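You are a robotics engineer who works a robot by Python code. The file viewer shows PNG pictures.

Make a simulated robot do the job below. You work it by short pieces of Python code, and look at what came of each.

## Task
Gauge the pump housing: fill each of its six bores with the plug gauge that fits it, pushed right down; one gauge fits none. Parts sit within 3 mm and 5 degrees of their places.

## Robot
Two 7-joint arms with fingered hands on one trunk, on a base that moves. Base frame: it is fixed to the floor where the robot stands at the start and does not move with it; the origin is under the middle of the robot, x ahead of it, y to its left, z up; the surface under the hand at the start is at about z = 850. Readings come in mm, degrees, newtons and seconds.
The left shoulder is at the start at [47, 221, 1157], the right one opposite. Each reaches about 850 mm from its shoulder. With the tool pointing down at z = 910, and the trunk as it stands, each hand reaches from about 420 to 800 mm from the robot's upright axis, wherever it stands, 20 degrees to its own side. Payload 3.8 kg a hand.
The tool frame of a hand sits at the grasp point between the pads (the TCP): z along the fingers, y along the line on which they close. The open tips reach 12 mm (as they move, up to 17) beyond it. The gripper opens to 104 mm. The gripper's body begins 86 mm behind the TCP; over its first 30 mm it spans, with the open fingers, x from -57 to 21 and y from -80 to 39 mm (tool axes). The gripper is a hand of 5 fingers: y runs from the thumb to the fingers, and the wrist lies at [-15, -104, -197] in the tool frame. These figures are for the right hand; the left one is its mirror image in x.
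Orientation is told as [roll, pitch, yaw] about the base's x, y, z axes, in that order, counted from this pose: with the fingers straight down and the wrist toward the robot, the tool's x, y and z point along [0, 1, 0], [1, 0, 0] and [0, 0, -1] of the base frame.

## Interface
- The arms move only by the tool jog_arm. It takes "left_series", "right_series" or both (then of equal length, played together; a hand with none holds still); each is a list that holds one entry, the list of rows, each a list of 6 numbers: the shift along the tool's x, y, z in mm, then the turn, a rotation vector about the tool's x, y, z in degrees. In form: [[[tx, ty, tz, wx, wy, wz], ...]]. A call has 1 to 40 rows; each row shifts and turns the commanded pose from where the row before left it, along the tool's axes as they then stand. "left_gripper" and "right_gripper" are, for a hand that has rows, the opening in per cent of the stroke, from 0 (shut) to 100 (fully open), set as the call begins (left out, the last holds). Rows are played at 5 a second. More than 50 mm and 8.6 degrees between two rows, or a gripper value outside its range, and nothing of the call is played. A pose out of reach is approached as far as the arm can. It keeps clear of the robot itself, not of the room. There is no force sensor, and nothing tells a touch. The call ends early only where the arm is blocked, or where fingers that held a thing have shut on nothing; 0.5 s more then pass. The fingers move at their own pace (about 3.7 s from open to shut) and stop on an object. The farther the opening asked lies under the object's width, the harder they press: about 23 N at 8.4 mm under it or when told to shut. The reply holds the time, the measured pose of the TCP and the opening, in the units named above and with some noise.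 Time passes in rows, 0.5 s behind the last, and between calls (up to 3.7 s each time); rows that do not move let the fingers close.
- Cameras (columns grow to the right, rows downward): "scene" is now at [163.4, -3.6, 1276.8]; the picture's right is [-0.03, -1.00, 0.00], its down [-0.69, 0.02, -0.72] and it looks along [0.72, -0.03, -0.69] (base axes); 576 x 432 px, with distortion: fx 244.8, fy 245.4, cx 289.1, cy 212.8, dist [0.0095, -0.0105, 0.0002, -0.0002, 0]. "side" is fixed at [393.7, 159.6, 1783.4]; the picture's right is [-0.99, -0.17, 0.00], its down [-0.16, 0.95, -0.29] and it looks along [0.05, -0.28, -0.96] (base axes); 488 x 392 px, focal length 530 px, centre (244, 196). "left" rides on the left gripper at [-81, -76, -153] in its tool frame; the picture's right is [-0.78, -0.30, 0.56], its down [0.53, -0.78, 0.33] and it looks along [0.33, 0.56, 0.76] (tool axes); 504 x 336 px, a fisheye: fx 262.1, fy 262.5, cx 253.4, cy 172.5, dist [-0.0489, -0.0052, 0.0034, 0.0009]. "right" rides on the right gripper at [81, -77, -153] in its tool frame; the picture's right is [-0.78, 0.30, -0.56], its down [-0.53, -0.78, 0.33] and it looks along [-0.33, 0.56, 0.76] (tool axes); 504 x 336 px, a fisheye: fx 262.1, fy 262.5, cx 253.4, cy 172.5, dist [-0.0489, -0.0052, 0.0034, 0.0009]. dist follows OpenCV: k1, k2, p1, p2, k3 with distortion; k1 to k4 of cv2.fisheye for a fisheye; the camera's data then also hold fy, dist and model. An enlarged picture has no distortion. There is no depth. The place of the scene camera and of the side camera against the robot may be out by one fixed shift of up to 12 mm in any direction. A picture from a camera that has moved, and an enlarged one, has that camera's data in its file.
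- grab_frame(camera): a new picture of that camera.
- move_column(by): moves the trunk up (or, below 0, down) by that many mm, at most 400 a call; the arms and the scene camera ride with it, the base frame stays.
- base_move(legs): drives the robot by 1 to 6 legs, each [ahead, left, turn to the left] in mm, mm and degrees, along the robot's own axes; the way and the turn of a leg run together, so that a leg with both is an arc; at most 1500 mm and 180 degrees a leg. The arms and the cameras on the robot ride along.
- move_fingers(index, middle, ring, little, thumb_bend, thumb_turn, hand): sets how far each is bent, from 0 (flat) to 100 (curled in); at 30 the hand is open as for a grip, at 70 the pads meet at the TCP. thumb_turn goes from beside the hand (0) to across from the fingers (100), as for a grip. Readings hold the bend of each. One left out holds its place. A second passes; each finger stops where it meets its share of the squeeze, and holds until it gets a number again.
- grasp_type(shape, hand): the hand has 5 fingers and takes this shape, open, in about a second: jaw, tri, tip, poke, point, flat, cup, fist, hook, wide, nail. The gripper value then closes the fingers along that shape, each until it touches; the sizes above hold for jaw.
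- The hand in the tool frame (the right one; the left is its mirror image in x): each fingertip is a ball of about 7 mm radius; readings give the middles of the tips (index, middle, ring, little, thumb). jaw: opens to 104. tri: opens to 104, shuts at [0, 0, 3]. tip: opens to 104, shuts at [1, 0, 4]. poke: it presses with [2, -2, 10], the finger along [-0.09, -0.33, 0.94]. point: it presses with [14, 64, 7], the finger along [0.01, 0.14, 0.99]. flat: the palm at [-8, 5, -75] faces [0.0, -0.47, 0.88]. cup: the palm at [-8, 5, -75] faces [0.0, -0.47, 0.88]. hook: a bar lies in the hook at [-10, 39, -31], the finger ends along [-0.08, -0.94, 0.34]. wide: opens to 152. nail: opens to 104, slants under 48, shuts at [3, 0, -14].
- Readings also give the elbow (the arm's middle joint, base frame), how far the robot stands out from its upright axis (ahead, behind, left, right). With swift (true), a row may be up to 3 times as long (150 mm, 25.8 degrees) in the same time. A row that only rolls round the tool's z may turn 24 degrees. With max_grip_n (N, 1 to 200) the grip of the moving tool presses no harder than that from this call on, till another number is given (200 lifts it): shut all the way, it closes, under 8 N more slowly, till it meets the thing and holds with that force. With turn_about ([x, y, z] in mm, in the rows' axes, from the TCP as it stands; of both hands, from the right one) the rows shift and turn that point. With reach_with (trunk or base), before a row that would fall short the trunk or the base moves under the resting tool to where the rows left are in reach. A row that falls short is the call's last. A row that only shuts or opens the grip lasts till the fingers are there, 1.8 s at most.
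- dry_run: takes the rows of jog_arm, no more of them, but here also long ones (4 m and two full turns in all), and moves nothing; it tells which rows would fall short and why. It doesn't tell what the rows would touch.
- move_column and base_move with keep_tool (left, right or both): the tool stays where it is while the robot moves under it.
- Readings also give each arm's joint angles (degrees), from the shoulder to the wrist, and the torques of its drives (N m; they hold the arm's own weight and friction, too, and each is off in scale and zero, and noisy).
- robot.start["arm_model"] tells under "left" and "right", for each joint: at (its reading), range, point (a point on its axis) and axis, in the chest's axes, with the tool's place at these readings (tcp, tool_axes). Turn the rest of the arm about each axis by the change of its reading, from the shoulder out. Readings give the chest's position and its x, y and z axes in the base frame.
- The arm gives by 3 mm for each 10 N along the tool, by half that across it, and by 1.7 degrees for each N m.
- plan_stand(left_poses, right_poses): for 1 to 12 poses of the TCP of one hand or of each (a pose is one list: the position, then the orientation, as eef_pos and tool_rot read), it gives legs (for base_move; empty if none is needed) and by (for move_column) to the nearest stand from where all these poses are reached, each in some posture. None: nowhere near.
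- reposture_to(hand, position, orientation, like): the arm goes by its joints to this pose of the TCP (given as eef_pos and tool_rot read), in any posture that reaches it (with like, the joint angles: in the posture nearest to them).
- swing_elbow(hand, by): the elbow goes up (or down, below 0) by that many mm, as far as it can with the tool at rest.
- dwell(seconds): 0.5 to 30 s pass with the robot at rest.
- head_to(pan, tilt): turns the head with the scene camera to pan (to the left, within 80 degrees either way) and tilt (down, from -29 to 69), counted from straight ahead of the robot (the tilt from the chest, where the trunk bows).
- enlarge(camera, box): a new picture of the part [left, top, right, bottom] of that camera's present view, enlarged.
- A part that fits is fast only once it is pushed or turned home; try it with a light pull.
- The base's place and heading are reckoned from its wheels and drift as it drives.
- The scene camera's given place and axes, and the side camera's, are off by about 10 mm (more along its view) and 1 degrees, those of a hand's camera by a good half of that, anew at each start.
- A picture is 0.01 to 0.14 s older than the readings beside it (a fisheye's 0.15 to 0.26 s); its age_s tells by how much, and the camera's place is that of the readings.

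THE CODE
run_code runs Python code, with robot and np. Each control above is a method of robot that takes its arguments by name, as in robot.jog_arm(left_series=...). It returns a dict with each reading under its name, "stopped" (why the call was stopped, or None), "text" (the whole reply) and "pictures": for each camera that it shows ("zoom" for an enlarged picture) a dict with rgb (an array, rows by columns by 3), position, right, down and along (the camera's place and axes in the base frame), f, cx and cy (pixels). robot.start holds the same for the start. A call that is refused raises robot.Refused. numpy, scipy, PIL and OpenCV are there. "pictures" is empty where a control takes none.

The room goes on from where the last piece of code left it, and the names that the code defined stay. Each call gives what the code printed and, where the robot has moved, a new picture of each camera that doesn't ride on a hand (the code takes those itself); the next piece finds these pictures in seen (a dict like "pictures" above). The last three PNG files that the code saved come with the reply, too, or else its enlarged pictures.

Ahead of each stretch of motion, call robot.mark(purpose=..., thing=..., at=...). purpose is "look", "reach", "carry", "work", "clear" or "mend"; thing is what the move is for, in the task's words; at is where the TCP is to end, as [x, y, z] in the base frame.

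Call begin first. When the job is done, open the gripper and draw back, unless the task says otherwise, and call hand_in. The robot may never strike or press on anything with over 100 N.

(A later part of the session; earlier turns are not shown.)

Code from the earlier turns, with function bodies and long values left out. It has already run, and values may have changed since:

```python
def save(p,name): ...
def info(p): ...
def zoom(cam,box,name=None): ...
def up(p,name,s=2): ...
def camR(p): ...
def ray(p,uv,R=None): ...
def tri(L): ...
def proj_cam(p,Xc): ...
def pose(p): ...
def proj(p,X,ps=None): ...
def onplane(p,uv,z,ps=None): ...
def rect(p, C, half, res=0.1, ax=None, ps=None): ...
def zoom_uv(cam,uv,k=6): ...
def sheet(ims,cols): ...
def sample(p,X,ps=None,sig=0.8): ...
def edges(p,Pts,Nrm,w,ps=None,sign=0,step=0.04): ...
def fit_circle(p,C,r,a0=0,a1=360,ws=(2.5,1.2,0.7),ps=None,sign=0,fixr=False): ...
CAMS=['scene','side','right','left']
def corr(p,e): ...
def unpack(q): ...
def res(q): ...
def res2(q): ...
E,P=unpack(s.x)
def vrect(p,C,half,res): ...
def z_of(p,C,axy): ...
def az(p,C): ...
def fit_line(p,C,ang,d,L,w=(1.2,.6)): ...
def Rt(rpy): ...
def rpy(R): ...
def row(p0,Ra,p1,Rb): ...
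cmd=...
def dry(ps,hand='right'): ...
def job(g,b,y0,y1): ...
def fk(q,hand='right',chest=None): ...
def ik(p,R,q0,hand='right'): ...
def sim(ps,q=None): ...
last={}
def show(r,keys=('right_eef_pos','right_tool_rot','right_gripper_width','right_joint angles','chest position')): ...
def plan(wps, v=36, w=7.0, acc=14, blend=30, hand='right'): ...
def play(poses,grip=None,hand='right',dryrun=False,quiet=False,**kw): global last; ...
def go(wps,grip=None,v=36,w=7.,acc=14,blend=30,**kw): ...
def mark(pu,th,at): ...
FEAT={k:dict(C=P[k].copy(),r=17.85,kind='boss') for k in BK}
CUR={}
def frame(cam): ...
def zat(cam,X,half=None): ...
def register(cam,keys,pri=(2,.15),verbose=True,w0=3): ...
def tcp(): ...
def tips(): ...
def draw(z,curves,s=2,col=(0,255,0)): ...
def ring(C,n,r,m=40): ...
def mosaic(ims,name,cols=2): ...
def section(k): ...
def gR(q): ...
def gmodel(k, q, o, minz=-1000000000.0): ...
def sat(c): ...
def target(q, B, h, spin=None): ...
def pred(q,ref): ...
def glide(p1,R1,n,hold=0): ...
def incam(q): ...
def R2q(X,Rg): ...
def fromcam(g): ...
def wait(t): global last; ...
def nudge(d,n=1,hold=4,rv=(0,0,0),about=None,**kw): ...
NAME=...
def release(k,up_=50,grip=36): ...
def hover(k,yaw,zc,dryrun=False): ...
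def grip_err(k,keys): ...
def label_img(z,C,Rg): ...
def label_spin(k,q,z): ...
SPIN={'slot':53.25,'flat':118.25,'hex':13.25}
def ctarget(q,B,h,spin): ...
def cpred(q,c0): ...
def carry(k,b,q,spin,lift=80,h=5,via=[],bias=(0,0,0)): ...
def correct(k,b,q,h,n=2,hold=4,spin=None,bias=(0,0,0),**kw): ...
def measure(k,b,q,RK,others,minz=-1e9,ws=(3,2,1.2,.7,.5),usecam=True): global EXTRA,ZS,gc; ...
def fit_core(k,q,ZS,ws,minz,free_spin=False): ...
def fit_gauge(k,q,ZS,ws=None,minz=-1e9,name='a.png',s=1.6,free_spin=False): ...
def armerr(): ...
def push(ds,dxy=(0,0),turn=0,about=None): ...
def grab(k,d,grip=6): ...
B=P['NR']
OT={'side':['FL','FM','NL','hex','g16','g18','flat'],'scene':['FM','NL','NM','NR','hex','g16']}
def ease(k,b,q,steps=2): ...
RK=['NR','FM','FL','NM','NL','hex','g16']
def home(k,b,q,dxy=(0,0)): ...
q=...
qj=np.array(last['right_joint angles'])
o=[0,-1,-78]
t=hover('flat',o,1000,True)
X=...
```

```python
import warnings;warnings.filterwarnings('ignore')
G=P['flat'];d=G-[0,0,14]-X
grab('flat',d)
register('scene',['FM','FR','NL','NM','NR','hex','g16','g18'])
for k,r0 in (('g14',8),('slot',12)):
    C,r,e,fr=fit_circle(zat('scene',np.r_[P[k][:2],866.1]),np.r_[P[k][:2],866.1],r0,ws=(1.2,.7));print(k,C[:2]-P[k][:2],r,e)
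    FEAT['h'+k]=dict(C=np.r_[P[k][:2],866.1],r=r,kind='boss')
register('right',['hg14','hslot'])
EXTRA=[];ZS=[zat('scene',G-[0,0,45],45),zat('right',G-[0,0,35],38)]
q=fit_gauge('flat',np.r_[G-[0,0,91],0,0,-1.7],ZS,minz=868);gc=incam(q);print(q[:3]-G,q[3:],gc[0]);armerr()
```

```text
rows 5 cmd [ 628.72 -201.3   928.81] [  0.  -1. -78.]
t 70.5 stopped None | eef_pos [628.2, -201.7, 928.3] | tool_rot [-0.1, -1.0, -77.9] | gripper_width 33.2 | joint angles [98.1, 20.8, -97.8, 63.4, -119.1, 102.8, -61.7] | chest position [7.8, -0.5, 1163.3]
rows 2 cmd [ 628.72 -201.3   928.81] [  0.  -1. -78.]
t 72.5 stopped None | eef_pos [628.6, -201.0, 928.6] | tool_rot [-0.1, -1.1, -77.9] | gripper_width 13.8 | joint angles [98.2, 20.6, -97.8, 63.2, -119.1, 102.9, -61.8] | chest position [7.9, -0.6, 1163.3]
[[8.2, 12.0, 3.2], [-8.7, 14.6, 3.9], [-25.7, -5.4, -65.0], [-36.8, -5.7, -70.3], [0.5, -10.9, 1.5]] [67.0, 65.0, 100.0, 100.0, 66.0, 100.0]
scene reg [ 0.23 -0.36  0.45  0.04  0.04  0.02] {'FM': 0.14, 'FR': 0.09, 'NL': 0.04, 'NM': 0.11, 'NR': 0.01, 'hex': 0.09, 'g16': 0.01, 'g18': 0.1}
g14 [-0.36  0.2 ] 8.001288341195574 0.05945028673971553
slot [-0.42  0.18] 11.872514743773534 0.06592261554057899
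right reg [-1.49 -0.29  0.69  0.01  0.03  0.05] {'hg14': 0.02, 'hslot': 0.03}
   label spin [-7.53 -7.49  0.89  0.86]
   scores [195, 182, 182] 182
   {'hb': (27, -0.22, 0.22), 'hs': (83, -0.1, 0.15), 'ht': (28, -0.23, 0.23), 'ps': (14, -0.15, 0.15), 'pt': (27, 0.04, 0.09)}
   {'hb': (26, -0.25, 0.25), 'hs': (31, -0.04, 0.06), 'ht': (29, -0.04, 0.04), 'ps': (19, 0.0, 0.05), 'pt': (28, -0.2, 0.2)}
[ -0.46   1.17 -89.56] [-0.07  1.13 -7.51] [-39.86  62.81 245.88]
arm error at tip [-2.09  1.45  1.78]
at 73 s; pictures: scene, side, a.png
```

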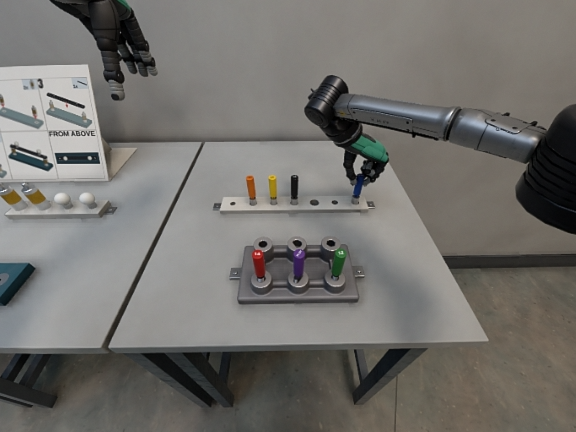

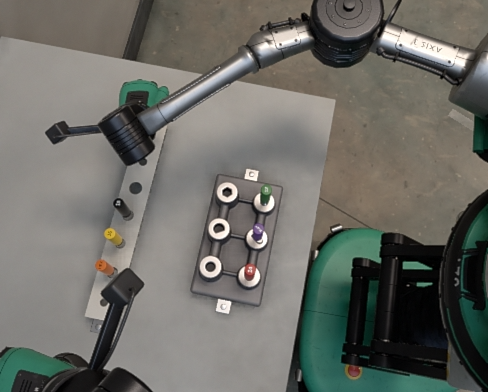

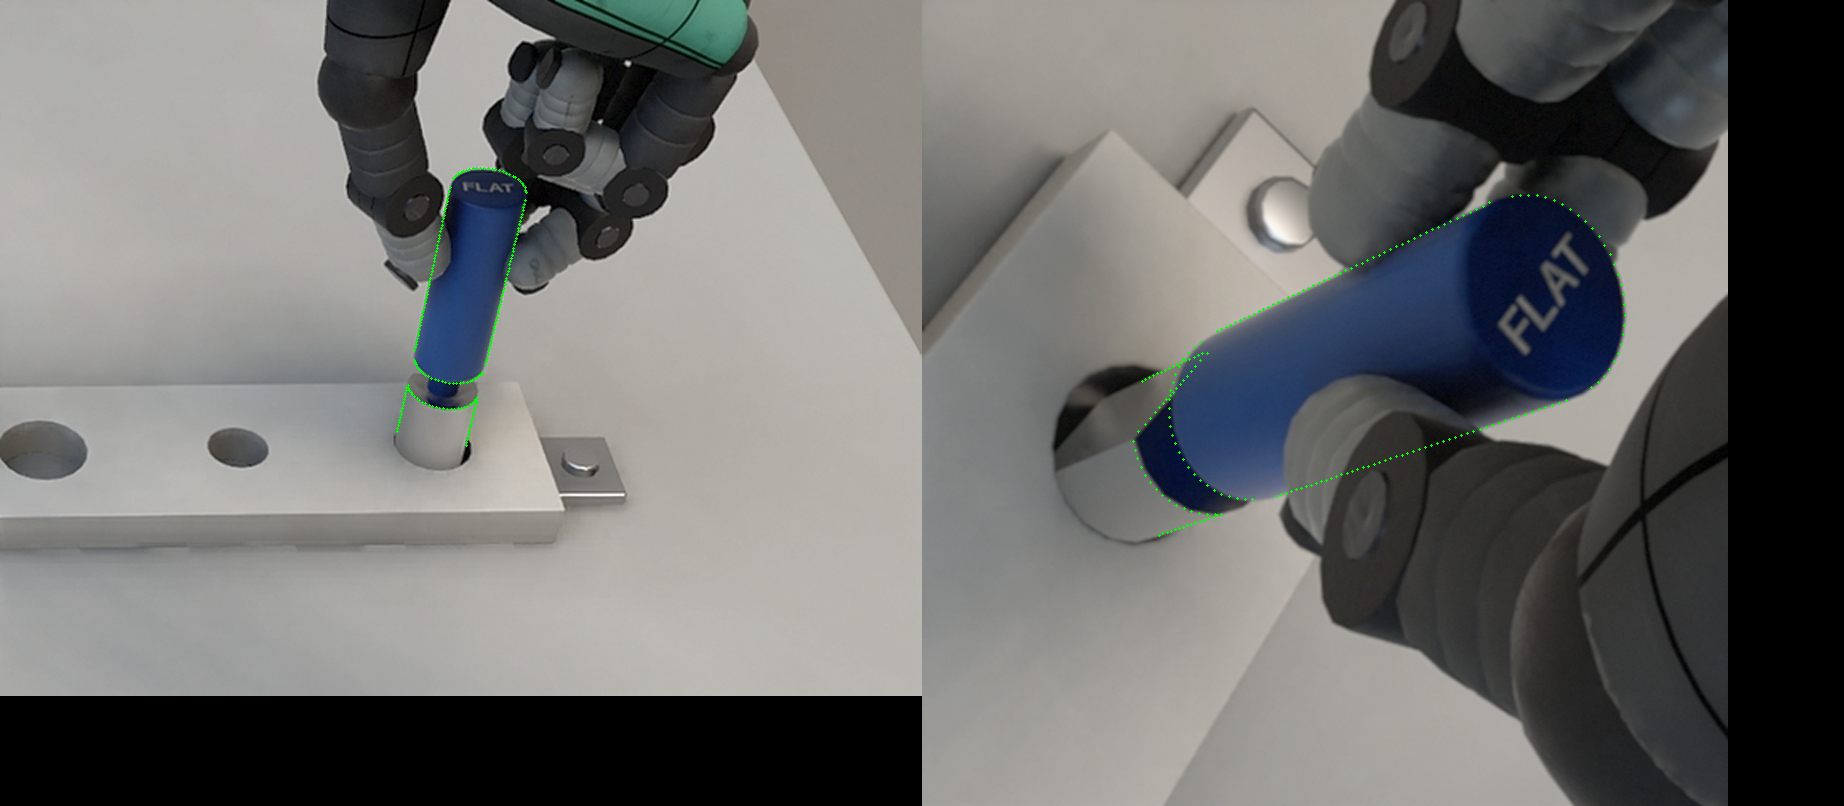

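```python
B=P['FM']
q=carry('flat','FM',q,SPIN['flat'],h=5,bias=(-1.5,2.3,2))
for c in CAMS: frame(c)
up(CUR['right'],'b.png')
RK=['FM','FL','NM','NL','NR','hex','g16'];OT={'side':['FL','NL','NM','hex','g16','g18'],'scene':['FM','NL','NM','NR','hex','g16'],'left':['FL','NL','hex','g16','g18']}
q=measure('flat','FM',q,RK,OT);armerr()
```

```text
rows 28 cmd [461.   -40.74 987.36] [ 1.12 -1.17 47.74]
t 78.3 stopped None | eef_pos [459.9, -40.4, 985.7] | tool_rot [1.4, -1.4, 47.6] | gripper_width 11.7 | joint angles [100.1, 50.9, -88.9, 119.4, -101.4, 56.0, -154.3] | chest position [7.8, -0.6, 1163.3]
[[8.9, 10.9, 3.1], [-8.7, 14.6, 3.9], [-24.6, -5.2, -66.3], [-36.0, -5.7, -70.9], [0.3, -10.8, 1.5]]
right reg [ 0.86  0.91 -1.16 -0.06 -0.05  0.1 ] {'FM': 0.13, 'FL': 0.05, 'NM': 0.09, 'NL': 0.05, 'NR': 0.12, 'hex': 0.03}
side reg [ 0.02  0.03  0.15 -0.01  0.01  0.02] {'FL': 0.02, 'NL': 0.03, 'NM': 0.01, 'hex': 0.04, 'g16': 0.02, 'g18': 0.06}
scene reg [-0.41 -0.12 -0.2  -0.   -0.06  0.03] {'FM': 0.2, 'NL': 0.04, 'NM': 0.07, 'NR': 0.03, 'hex': 0.1, 'g16': 0.17}
left reg [ 0.01  0.07 -0.02 -0.01 -0.01 -0.01] {'FL': 0.06, 'NL': 0.05, 'hex': 0.09, 'g16': 0.09, 'g18': 0.02}
   label spin [119.17 119.24   0.97   0.95]
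   scores [350, 346, 346] 344
   {'hb': (9, 0.12, 0.12), 'hs': (47, -0.07, 0.11), 'pb': (26, -0.27, 0.27), 'ps': (36, 0.1, 0.3), 'pt': (18, 0.13, 0.18)}
   {'hb': (26, 0.05, 0.11), 'hs': (50, -0.26, 0.26), 'ht': (28, -0.22, 0.24), 'pb': (27, -0.06, 0.06), 'ps': (47, 0.04, 0.04), 'pt': (26, 0.2, 0.2)}
   {'hb': (27, -0.22, 0.22), 'hs': (62, -0.06, 0.14), 'ht': (28, -0.11, 0.14), 'pb': (23, -0.28, 0.28), 'ps': (54, 0.09, 0.14), 'pt': (29, 0.09, 0.13)}
   {'hb': (11, -0.24, 0.24), 'pb': (29, -0.32, 0.32), 'ps': (44, -0.01, 0.06), 'pt': (25, -0.16, 0.23)}
tip-bore [-2.71  4.69  4.39] tilt,spin [  0.58   0.79 119.21] in cam [-40.37  62.44 245.8 ] meas-cmd [-1.1   0.34 -1.66]
arm error at tip [-0.75 -0.66 -0.79]
at 78 s; pictures: scene, side, b.png, a.png
```

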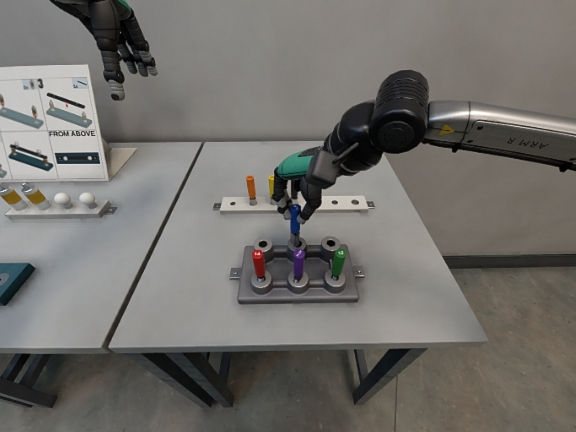

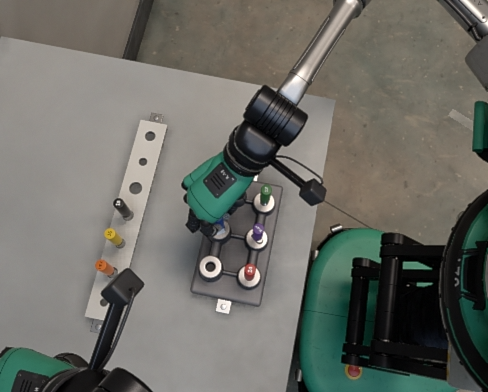

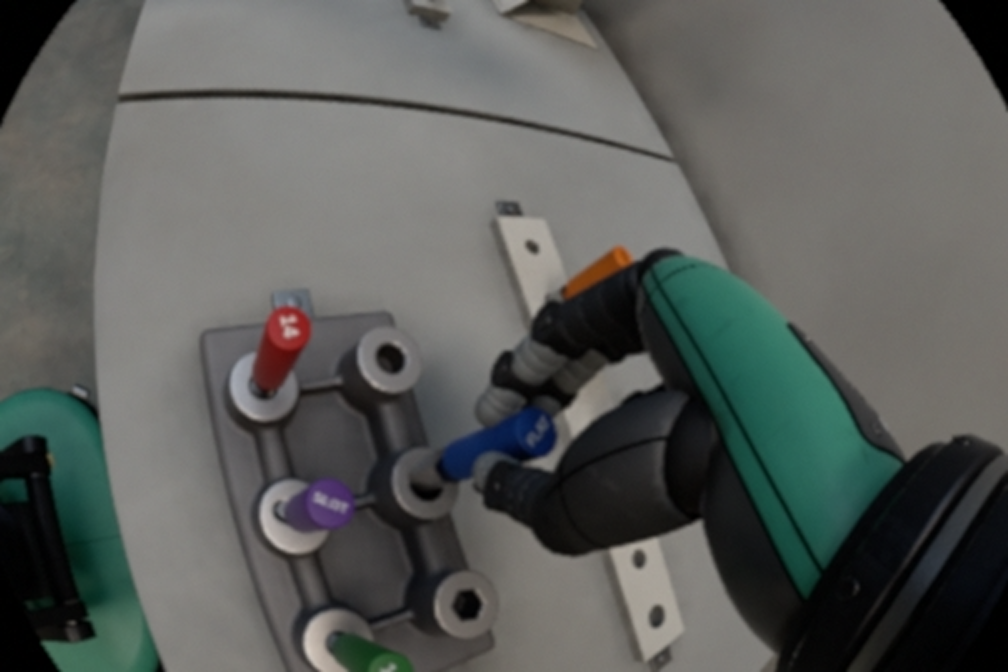

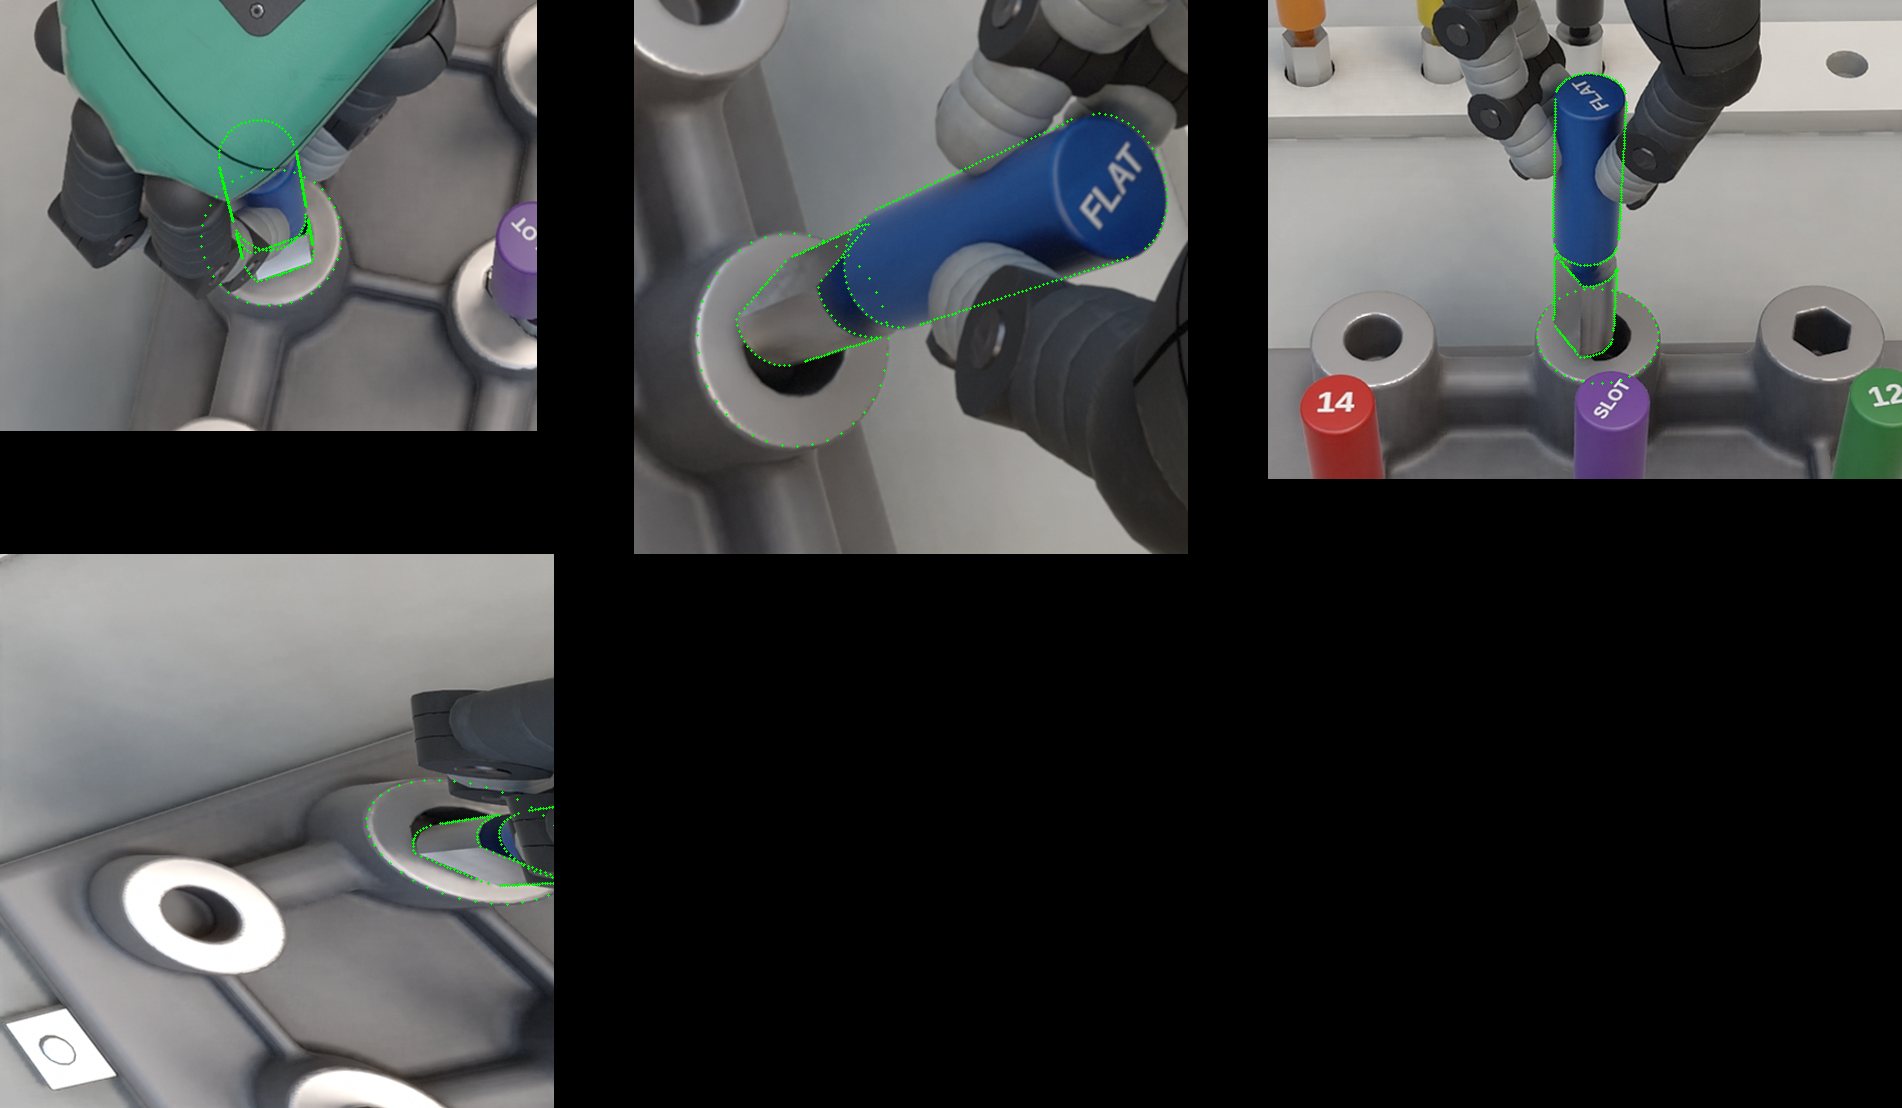

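```python
RK=['FM','FL','FR','NM','NL','NR'];OT={'side':['FL','NL','NM','hex','g16','g18'],'scene':['FL','FR','NL','NM','NR','hex'],'left':['FL','NL','hex','g16','g18']}
q=correct('flat','FM',q,1.5,n=2,hold=4)
q=measure('flat','FM',q,RK,OT);armerr()
```

```text
rows 6 cmd [462.59 -44.6  984.47] [ 0.14 -1.27 46.8 ]
t 79.6 stopped None | eef_pos [461.3, -46.0, 984.3] | tool_rot [0.2, -1.2, 46.8] | gripper_width 12.0 | joint angles [100.2, 51.4, -89.3, 120.2, -103.1, 56.4, -153.3] | chest position [7.8, -0.6, 1163.3]
[[8.9, 10.9, 3.1], [-8.7, 14.6, 3.9], [-24.6, -5.2, -66.3], [-36.0, -5.7, -70.9], [0.3, -10.8, 1.5]] [15.22, -1.6, 8.68, -0.54, -0.18, -0.71, 0.16]
right reg [ 1.54  1.8  -1.33 -0.1  -0.04  0.03] {'FM': 0.12, 'FL': 0.05, 'FR': 0.06, 'NM': 0.08, 'NL': 0.04, 'NR': 0.07}
side reg [ 0.06 -0.03  0.19 -0.    0.01  0.02] {'FL': 0.03, 'NL': 0.06, 'NM': 0.03, 'hex': 0.04, 'g16': 0.02, 'g18': 0.06}
scene reg [-0.28  0.28  0.04 -0.04 -0.03 -0.  ] {'FL': 0.06, 'FR': 0.06, 'NL': 0.01, 'NM': 0.07, 'NR': 0.03, 'hex': 0.03}
left reg [-0.14  0.25 -0.09 -0.02 -0.03 -0.01] {'FL': 0.05, 'NL': 0.05, 'hex': 0.09, 'g16': 0.07, 'g18': 0.01}
   label spin [116.89 116.97   0.98   0.95]
   scores [335, 335, 335] 337
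   {'hb': (9, -0.2, 0.2), 'hs': (46, -0.25, 0.26), 'pb': (25, -0.3, 0.3), 'ps': (33, -0.27, 0.32), 'pt': (12, -0.13, 0.22)}
   {'hb': (25, 0.1, 0.1), 'hs': (53, -0.14, 0.14), 'ht': (29, -0.22, 0.22), 'pb': (31, -0.05, 0.05), 'ps': (45, -0.06, 0.06), 'pt': (25, 0.24, 0.24)}
   {'hb': (26, -0.25, 0.25), 'hs': (60, -0.11, 0.11), 'ht': (28, -0.01, 0.06), 'pb': (31, -0.25, 0.25), 'ps': (54, -0.05, 0.16), 'pt': (29, 0.05, 0.06)}
   {'hb': (8, -0.05, 0.05), 'pb': (29, -0.3, 0.3), 'ps': (35, -0.03, 0.08), 'pt': (22, -0.07, 0.12)}
tip-bore [-0.83 -2.14  1.94] tilt,spin [ -0.89  -0.14 116.93] in cam [-39.64  63.01 245.57] meas-cmd [-1.29 -1.4  -0.17]
arm error at tip [-1.91 -1.98 -0.73]
at 80 s; pictures: scene, side, a.png
```

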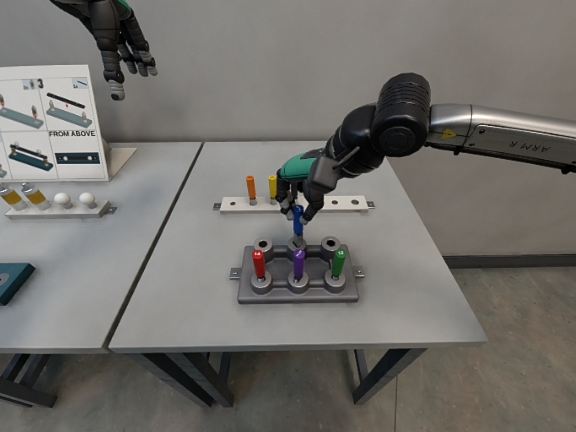

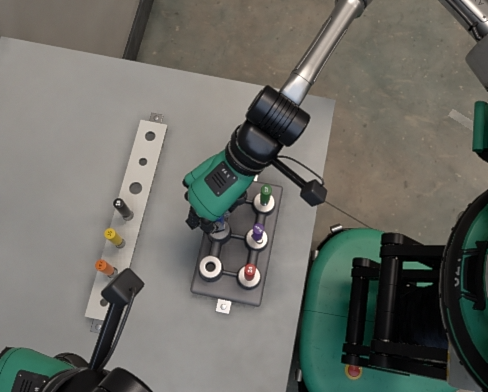

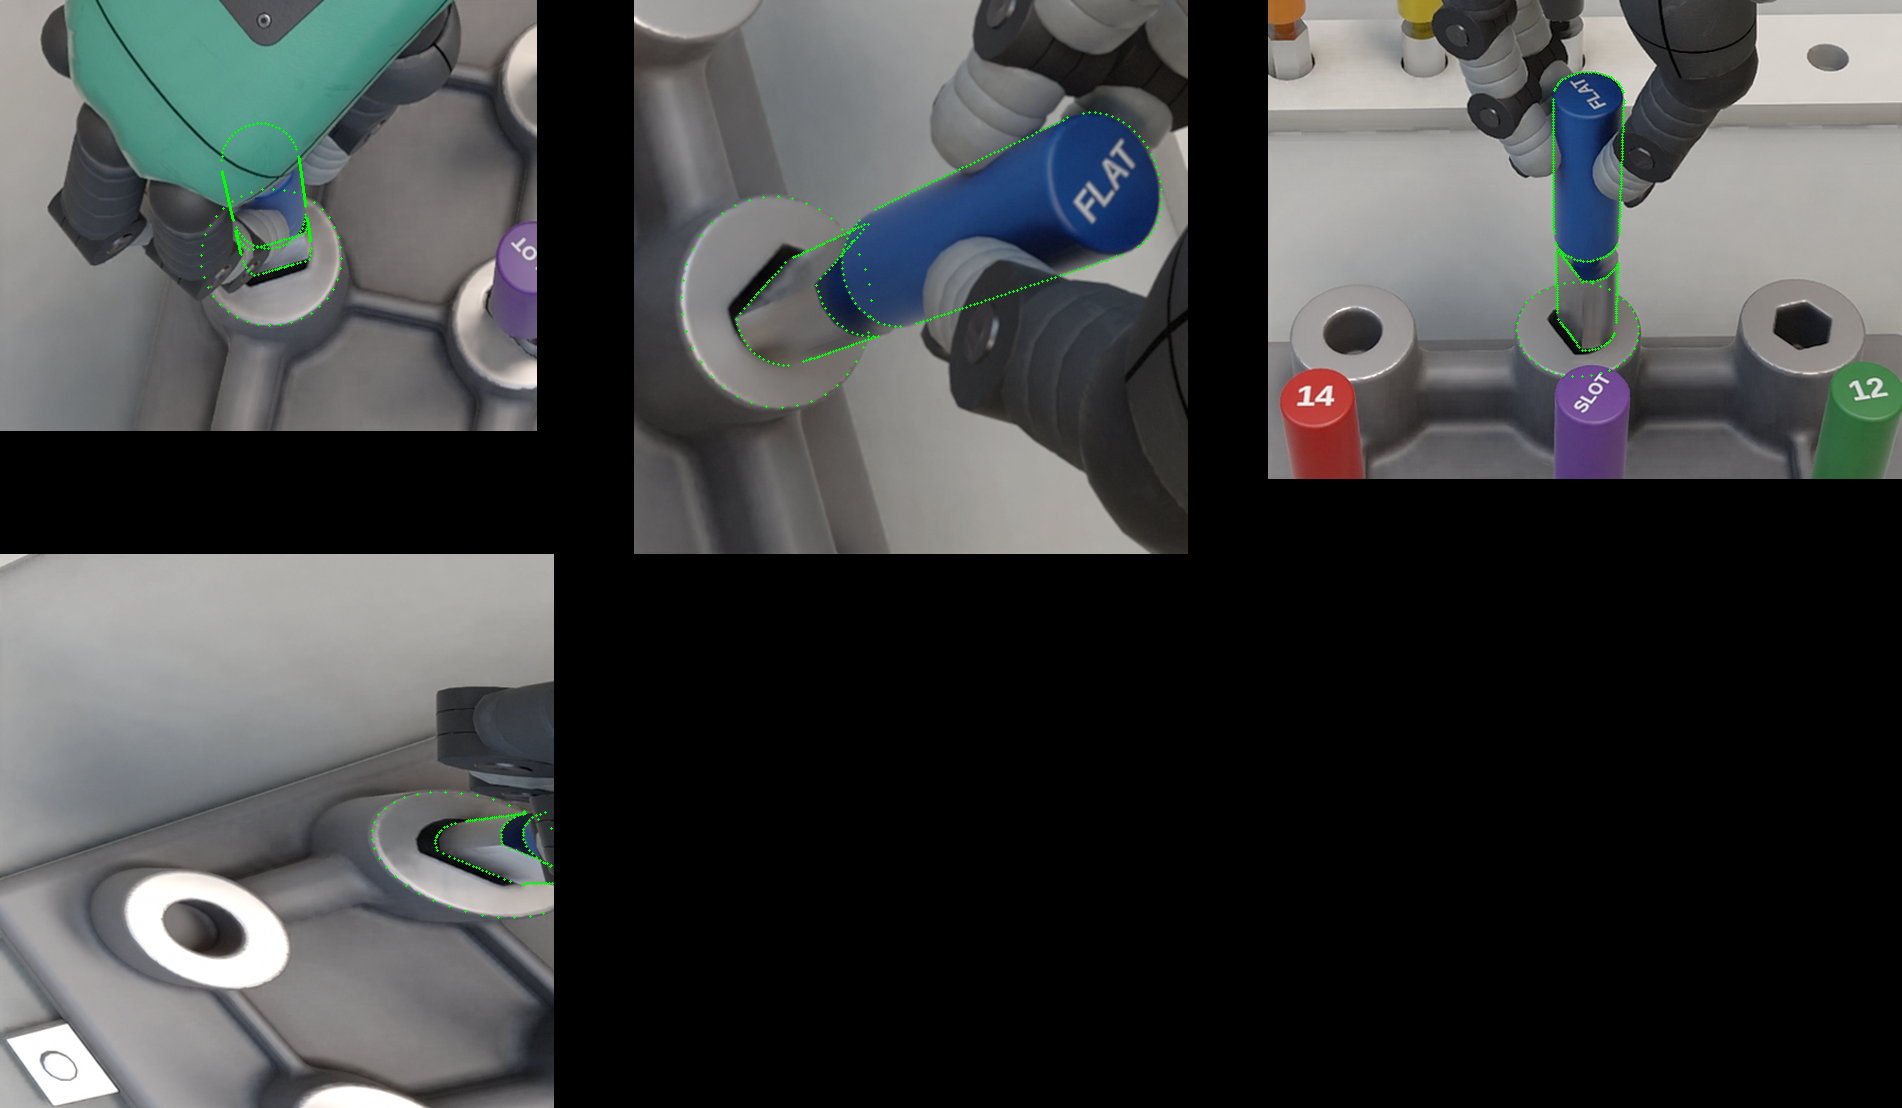

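```python
mark('work',NAME['flat'],cmd['right'][0]-[0,0,22])
nudge([.6,1.45,-1.0],n=2,hold=3,rv=(0,0,1.2),about=q[:3])
q=measure('flat','FM',q,RK,OT);armerr()
if np.hypot(*(q[:2]-B[:2]))<1.3 and q[2]-B[2]<1.5: q=ease('flat','FM',q,1)
```

```text
rows 5 cmd [463.21 -43.19 983.47] [ 0.14 -1.27 48.  ]
t 81.0 stopped None | eef_pos [463.3, -43.7, 983.0] | tool_rot [0.1, -1.1, 47.6] | gripper_width 12.3 | joint angles [100.0, 50.9, -89.2, 119.4, -102.5, 56.2, -154.5] | chest position [7.8, -0.6, 1163.3]
right reg [ 1.43  2.16 -0.98 -0.09 -0.04  0.05] {'FM': 0.13, 'FL': 0.07, 'FR': 0.06, 'NM': 0.03, 'NL': 0.03, 'NR': 0.06}
side reg [ 0.1   0.04  0.19 -0.01  0.01  0.02] {'FL': 0.04, 'NL': 0.06, 'NM': 0.03, 'hex': 0.04, 'g16': 0.02, 'g18': 0.06}
scene reg [-0.22  0.15  0.05 -0.03 -0.03  0.  ] {'FL': 0.1, 'FR': 0.07, 'NL': 0.02, 'NM': 0.07, 'NR': 0.06, 'hex': 0.04}
left reg [ 0.01  0.11 -0.13 -0.02 -0.01 -0.01] {'FL': 0.07, 'NL': 0.05, 'hex': 0.08, 'g16': 0.08, 'g18': 0.02}
   label spin [117.88 117.89   0.98   0.95]
   scores [374, 374, 377] 376
   {'hb': (8, -0.0, 0.13), 'hs': (43, -0.2, 0.24), 'pb': (25, -0.31, 0.31), 'ps': (43, 0.11, 0.29), 'pt': (15, 0.15, 0.25)}
   {'hb': (26, 0.04, 0.05), 'hs': (53, -0.15, 0.15), 'ht': (29, -0.14, 0.14), 'pb': (32, -0.06, 0.06), 'ps': (43, 0.04, 0.09), 'pt': (26, 0.2, 0.2)}
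   {'hb': (26, -0.31, 0.31), 'hs': (59, -0.15, 0.15), 'ht': (28, 0.01, 0.09), 'pb': (31, -0.31, 0.31), 'ps': (52, 0.04, 0.1), 'pt': (31, 0.04, 0.04)}
   {'hb': (5, -0.05, 0.05), 'pb': (29, -0.26, 0.26), 'ps': (43, -0.05, 0.1), 'pt': (21, -0.05, 0.06)}
tip-bore [0.37 0.89 1.49] tilt,spin [ -0.25   0.2  117.89] in cam [-40.41  62.17 245.51] meas-cmd [ 0.09 -0.51 -0.47]
arm error at tip [-0.78 -1.42 -0.09]
rows 5 cmd [462.9  -43.96 980.88] [ 0.14 -1.27 48.37]
t 82.0 stopped None | eef_pos [463.0, -45.0, 980.0] | tool_rot [0.3, -1.2, 48.3] | gripper_width 12.3 | joint angles [99.7, 51.0, -89.3, 119.3, -102.3, 55.8, -155.4] | chest position [7.8, -0.6, 1163.3]
right reg [ 2.62  1.75 -0.18 -0.06 -0.12 -0.04] {'FM': 0.14, 'FL': 0.02, 'FR': 0.1, 'NM': 0.05, 'NL': 0.06, 'NR': 0.1}
side reg [ 0.08  0.01  0.18 -0.    0.01  0.01] {'FL': 0.03, 'NL': 0.05, 'NM': 0.04, 'hex': 0.04, 'g16': 0.02, 'g18': 0.06}
scene reg [-0.14  0.1   0.04 -0.02 -0.02  0.  ] {'FL': 0.1, 'FR': 0.06, 'NL': 0.02, 'NM': 0.07, 'NR': 0.07, 'hex': 0.04}
left reg [ 0.02  0.15  0.03 -0.02 -0.01 -0.01] {'FL': 0.07, 'NL': 0.05, 'hex': 0.09, 'g16': 0.08, 'g18': 0.02}
   label spin [118.35 118.44   0.98   0.96]
   scores [327, 326, 328] 327
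   {'hb': (8, 0.13, 0.13), 'hs': (44, 0.01, 0.06), 'ps': (44, 0.1, 0.2), 'pt': (15, 0.2, 0.2)}
   {'hb': (26, -0.1, 0.15), 'hs': (55, -0.15, 0.15), 'ht': (28, 0.0, 0.04), 'ps': (36, -0.05, 0.1), 'pt': (27, -0.0, 0.1)}
   {'hb': (26, -0.2, 0.2), 'hs': (60, -0.11, 0.11), 'ht': (28, -0.25, 0.25), 'ps': (49, 0.05, 0.1), 'pt': (30, 0.14, 0.14)}
   {'hb': (6, -0.29, 0.31), 'ps': (43, 0.0, 0.05), 'pt': (22, -0.23, 0.25)}
tip-bore [ 0.98  0.12 -0.87] tilt,spin [ -0.15   0.52 118.39] in cam [-40.84  62.17 245.71] meas-cmd [ 0.1  -1.04 -0.88]
arm error at tip [ 0.35 -1.61  0.53]
[14.84, -1.33, 8.54, -0.1, -0.21, -0.71, 0.21]
at 82 s; pictures: scene, side, a.png
```

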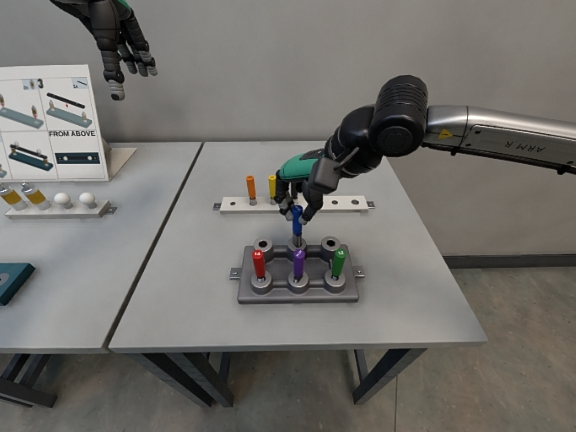

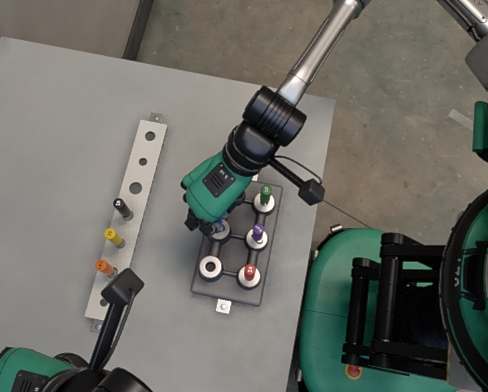

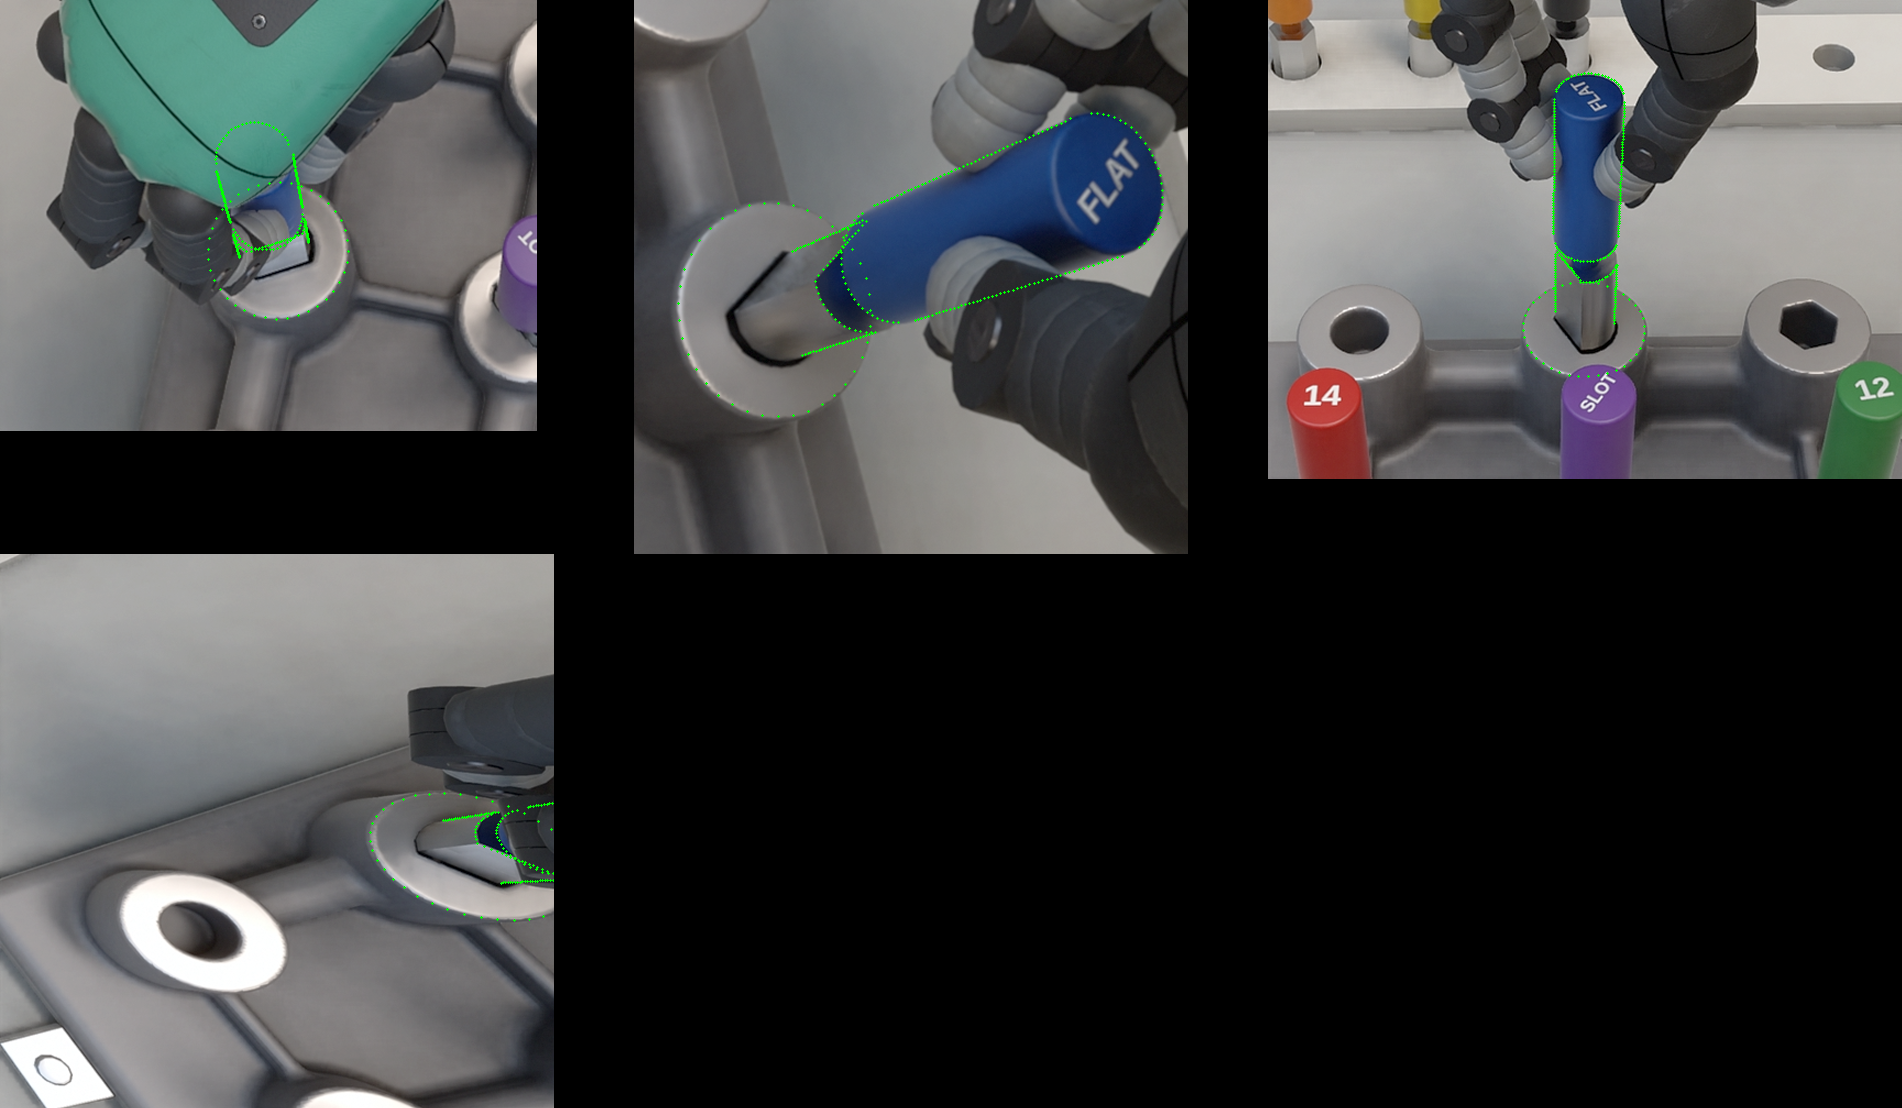

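```python
p,R=cmd['right']
play([(p+d,R) for d in np.array([[-.5,0,-.3],[-.7,0,-1.1],[-.7,0,-2.2],[-.7,0,-2.2],[-.7,0,-2.2]])]);print(last['right_joint torques'])
q=measure('flat','FM',q,RK,OT,minz=B[2]+1.5);armerr()
if q[2]-B[2]<-2: q=home('flat','FM',q)
```

```text
rows 5 cmd [462.2  -43.96 978.68] [ 0.14 -1.27 48.37]
t 83.3 stopped None | eef_pos [461.3, -45.6, 979.2] | tool_rot [0.3, -1.2, 48.3] | gripper_width 11.9 | joint angles [101.2, 51.3, -91.1, 119.7, -102.1, 54.9, -155.0] | chest position [8.2, -0.1, 1162.2]
[14.66, -0.71, 8.5, -0.49, -0.19, -0.68, 0.17]
right reg [ 0.15  1.06  0.04 -0.11 -0.04 -0.01] {'FM': 0.14, 'FL': 0.05, 'FR': 0.11, 'NM': 0.1, 'NL': 0.02, 'NR': 0.11}
side reg [-0.   -0.02  0.15 -0.    0.    0.01] {'FL': 0.02, 'NL': 0.03, 'NM': 0.02, 'hex': 0.04, 'g16': 0.02, 'g18': 0.06}
scene reg [-0.09  0.26  0.1  -0.04 -0.01 -0.  ] {'FL': 0.05, 'FR': 0.05, 'NL': 0.02, 'NM': 0.08, 'NR': 0.03, 'hex': 0.02}
left reg [-0.18  0.14  0.   -0.02 -0.05 -0.02] {'FL': 0.07, 'NL': 0.07, 'hex': 0.09, 'g16': 0.08, 'g18': 0.01}
   label spin [118.66 118.66   0.97   0.95]
   scores [323, 323, 322] 323
   {'hb': (7, 0.05, 0.11), 'hs': (45, -0.05, 0.07), 'ps': (33, 0.04, 0.24), 'pt': (15, -0.1, 0.19)}
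   {'hb': (26, -0.04, 0.07), 'hs': (60, -0.11, 0.15), 'ht': (28, -0.15, 0.15), 'ps': (35, 0.0, 0.05), 'pt': (26, 0.06, 0.06)}
   {'hb': (26, -0.24, 0.24), 'hs': (60, -0.1, 0.1), 'ht': (28, -0.06, 0.13), 'ps': (46, -0.0, 0.1), 'pt': (27, -0.03, 0.08)}
   {'hb': (9, -0.29, 0.29), 'ps': (38, 0.05, 0.08), 'pt': (24, -0.19, 0.2)}
tip-bore [-0.09 -0.24 -3.76] tilt,spin [  0.01   0.1  118.66] in cam [-40.64  62.13 246.1 ] meas-cmd [-0.9  -1.64  0.52]
arm error at tip [-0.43 -2.03  0.01]
rows 6 cmd [462.2  -43.96 960.74] [ 0.14 -1.27 48.37]
t 84.8 stopped None | eef_pos [462.0, -45.9, 961.6] | tool_rot [0.1, -1.3, 48.2] | gripper_width 12.5 | joint angles [99.5, 51.3, -92.1, 119.9, -104.7, 53.4, -154.2] | chest position [8.0, -0.2, 1162.2]
[[7.6, 12.3, 3.1], [-8.2, 13.3, 3.3], [-24.6, -5.2, -66.3], [-36.0, -5.7, -70.9], [0.3, -10.8, 1.5]] [14.02, -0.49, 7.72, 0.04, -0.06, -0.47, 0.16]
right reg [ 1.27  1.06 -0.61 -0.09 -0.1  -0.02] {'FM': 0.13, 'FL': 0.04, 'FR': 0.07, 'NM': 0.04, 'NL': 0.05, 'NR': 0.11}
side reg [-0.11 -0.09  0.06  0.   -0.    0.02] {'FL': 0.03, 'NL': 0.06, 'NM': 0.04, 'hex': 0.04, 'g16': 0.02, 'g18': 0.07}
scene reg [-0.09  0.15  0.15 -0.03 -0.01 -0.  ] {'FL': 0.05, 'FR': 0.06, 'NL': 0.04, 'NM': 0.06, 'NR': 0.03, 'hex': 0.03}
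left reg [ 0.05  0.16  0.02 -0.02 -0.01 -0.02] {'FL': 0.06, 'NL': 0.05, 'hex': 0.08, 'g16': 0.07, 'g18': 0.02}
   label spin [119.55 119.54   0.97   0.95]
   scores [259, 258, 257] 258
   {'hb': (8, 0.1, 0.15), 'hs': (48, -0.04, 0.07), 'ps': (14, 0.2, 0.22), 'pt': (13, 0.05, 0.2)}
   {'hb': (26, -0.01, 0.05), 'hs': (59, -0.1, 0.1), 'ht': (28, -0.11, 0.11), 'ps': (7, -0.05, 0.05), 'pt': (26, 0.05, 0.05)}
   {'hb': (27, -0.31, 0.31), 'hs': (62, -0.06, 0.15), 'ht': (28, -0.01, 0.07), 'ps': (10, 0.16, 0.18), 'pt': (26, -0.06, 0.06)}
   {'ps': (9, 0.29, 0.29), 'pt': (20, -0.26, 0.3)}
tip-bore [  0.12  -0.37 -20.14] tilt,spin [ -0.29  -0.6  119.54] in cam [-39.84  62.8  246.08] meas-cmd [-0.2  -1.94  0.86]
arm error at tip [-0.73 -1.29  1.34]
at 85 s; pictures: scene, side, a.png
```

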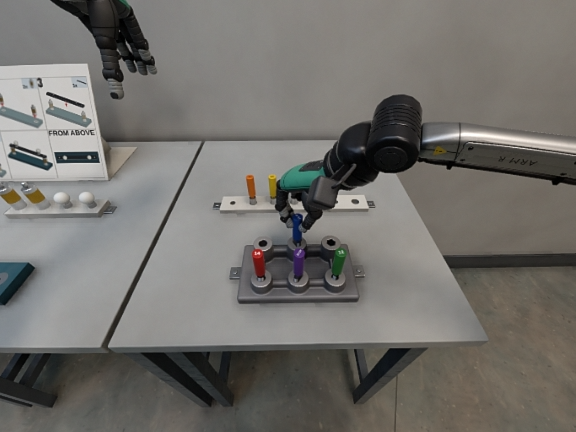

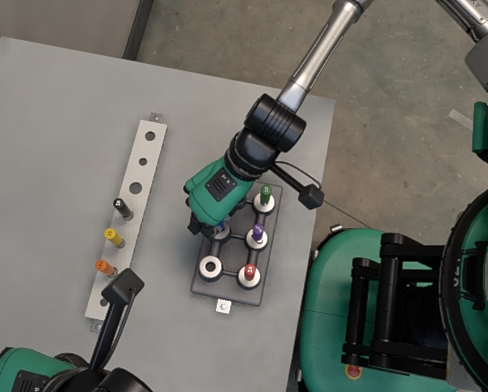

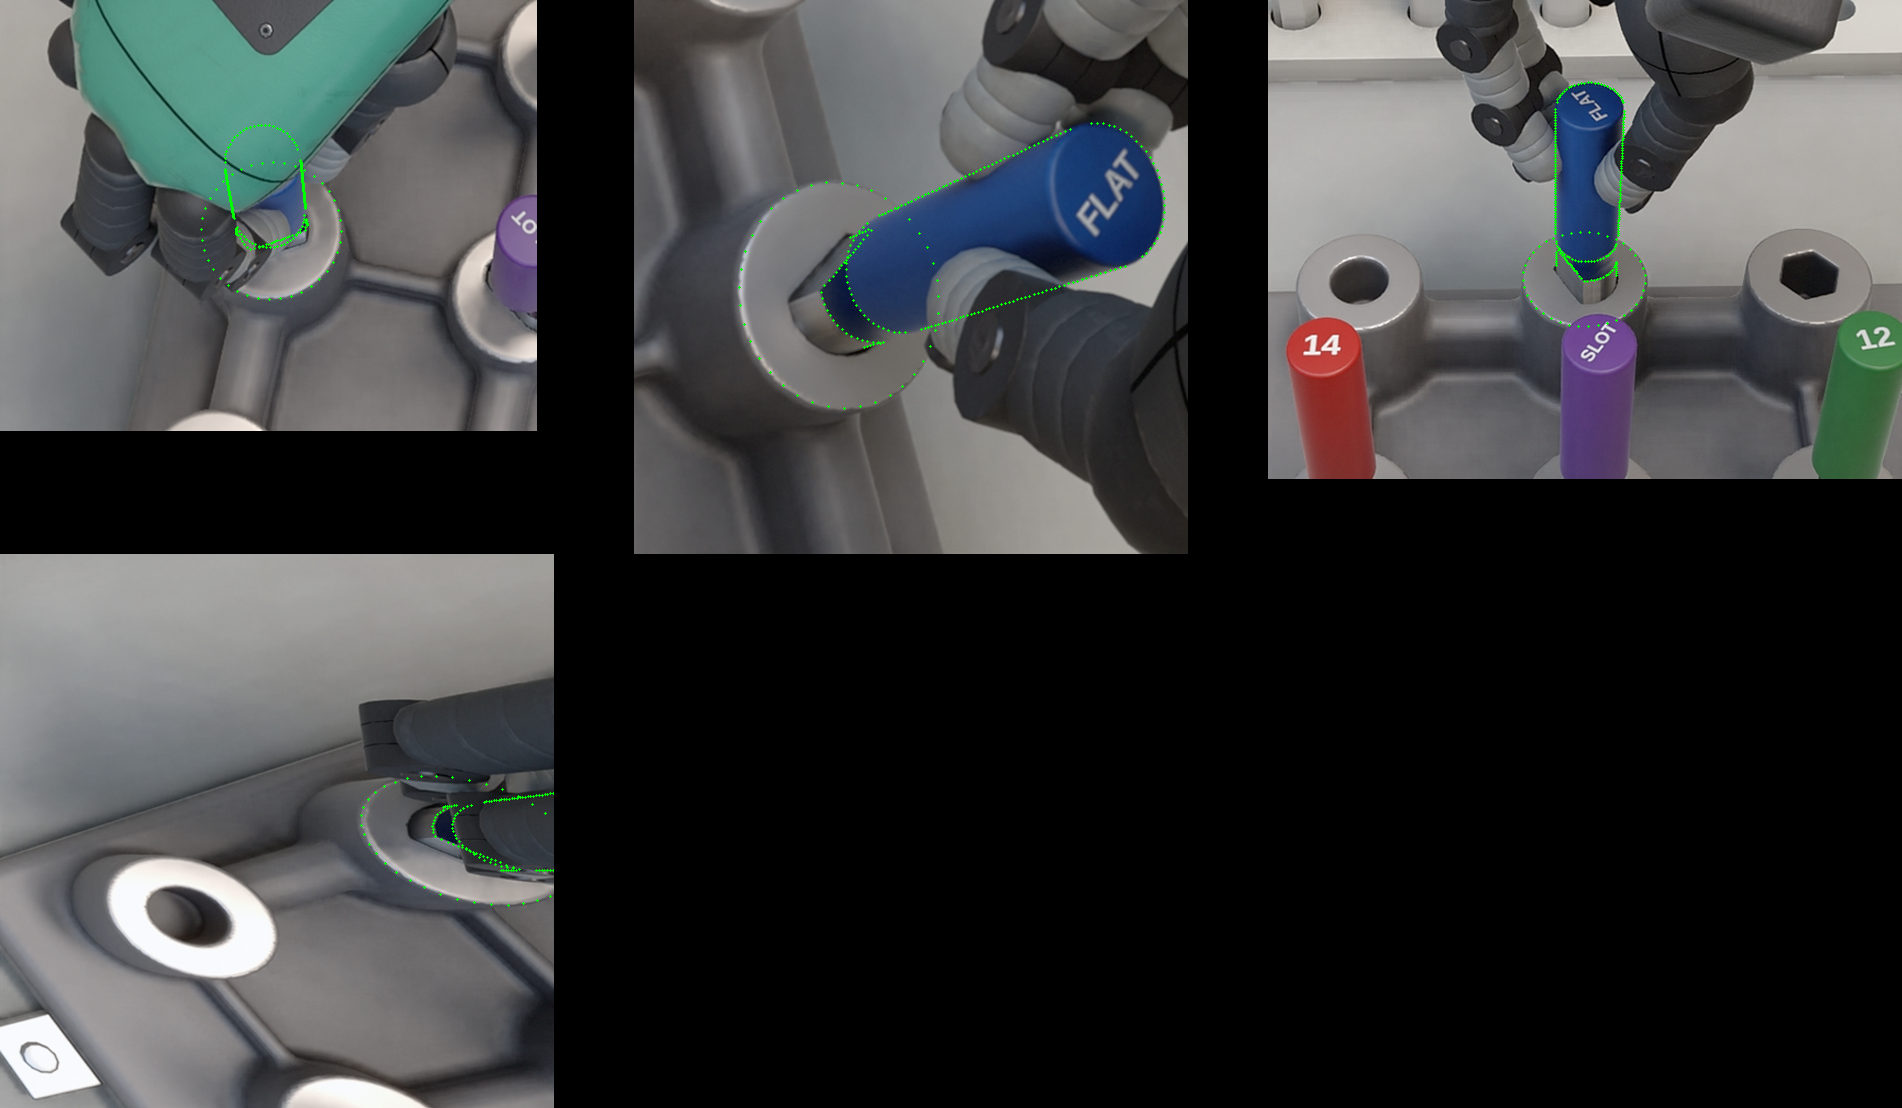

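```python
release('flat',up_=48)
o=[0,-1,5]
t=hover('g16',o,1008,True);print(t)
if t.startswith('every'):
    hover('g16',o,1008)
    up(frame('right'),'b.png')
    FEAT['hg12']=dict(C=np.r_[P['g12'][:2],866.1],r=7,kind='boss')
    X=grip_err('g16',['hex','g16','hg12'])
```

```text
rows 5 cmd [ 462.2   -43.96 1008.74] [ 0.14 -1.27 48.37]
t 87.4 stopped None | eef_pos [462.1, -43.5, 1008.6] | tool_rot [0.2, -1.3, 48.0] | gripper_width 35.4 | joint angles [103.3, 50.9, -88.1, 119.1, -98.1, 58.2, -155.9] | chest position [8.1, -0.2, 1162.2]
every row is in reach
right fingertips at the last pose, as now bent (base frame): [[657.0, 14.0, 962.0], [660.0, -2.0, 962.0], [627.0, -22.0, 1021.0], [627.0, -33.0, 1028.0], [606.0, 2.0, 963.0]]
rows 13 cmd [633.06   4.87 966.27] [ 0. -1.  5.]
t 90.0 stopped None | eef_pos [633.4, 4.1, 966.7] | tool_rot [0.3, -0.8, 5.0] | gripper_width 35.4 | joint angles [101.6, 18.6, -95.2, 77.9, -118.0, 66.3, -118.0] | chest position [7.7, -0.0, 1163.4]
right reg [0.85 0.11 1.51 0.04 0.12 0.07] {'hex': 0.08, 'g16': 0.03, 'hg12': 0.05}
grip centre - top [ 0.9  -0.24 26.31]  grip centre - cmd [ 2.1  -0.84  5.31]
at 90 s; pictures: scene, side, b.png
```

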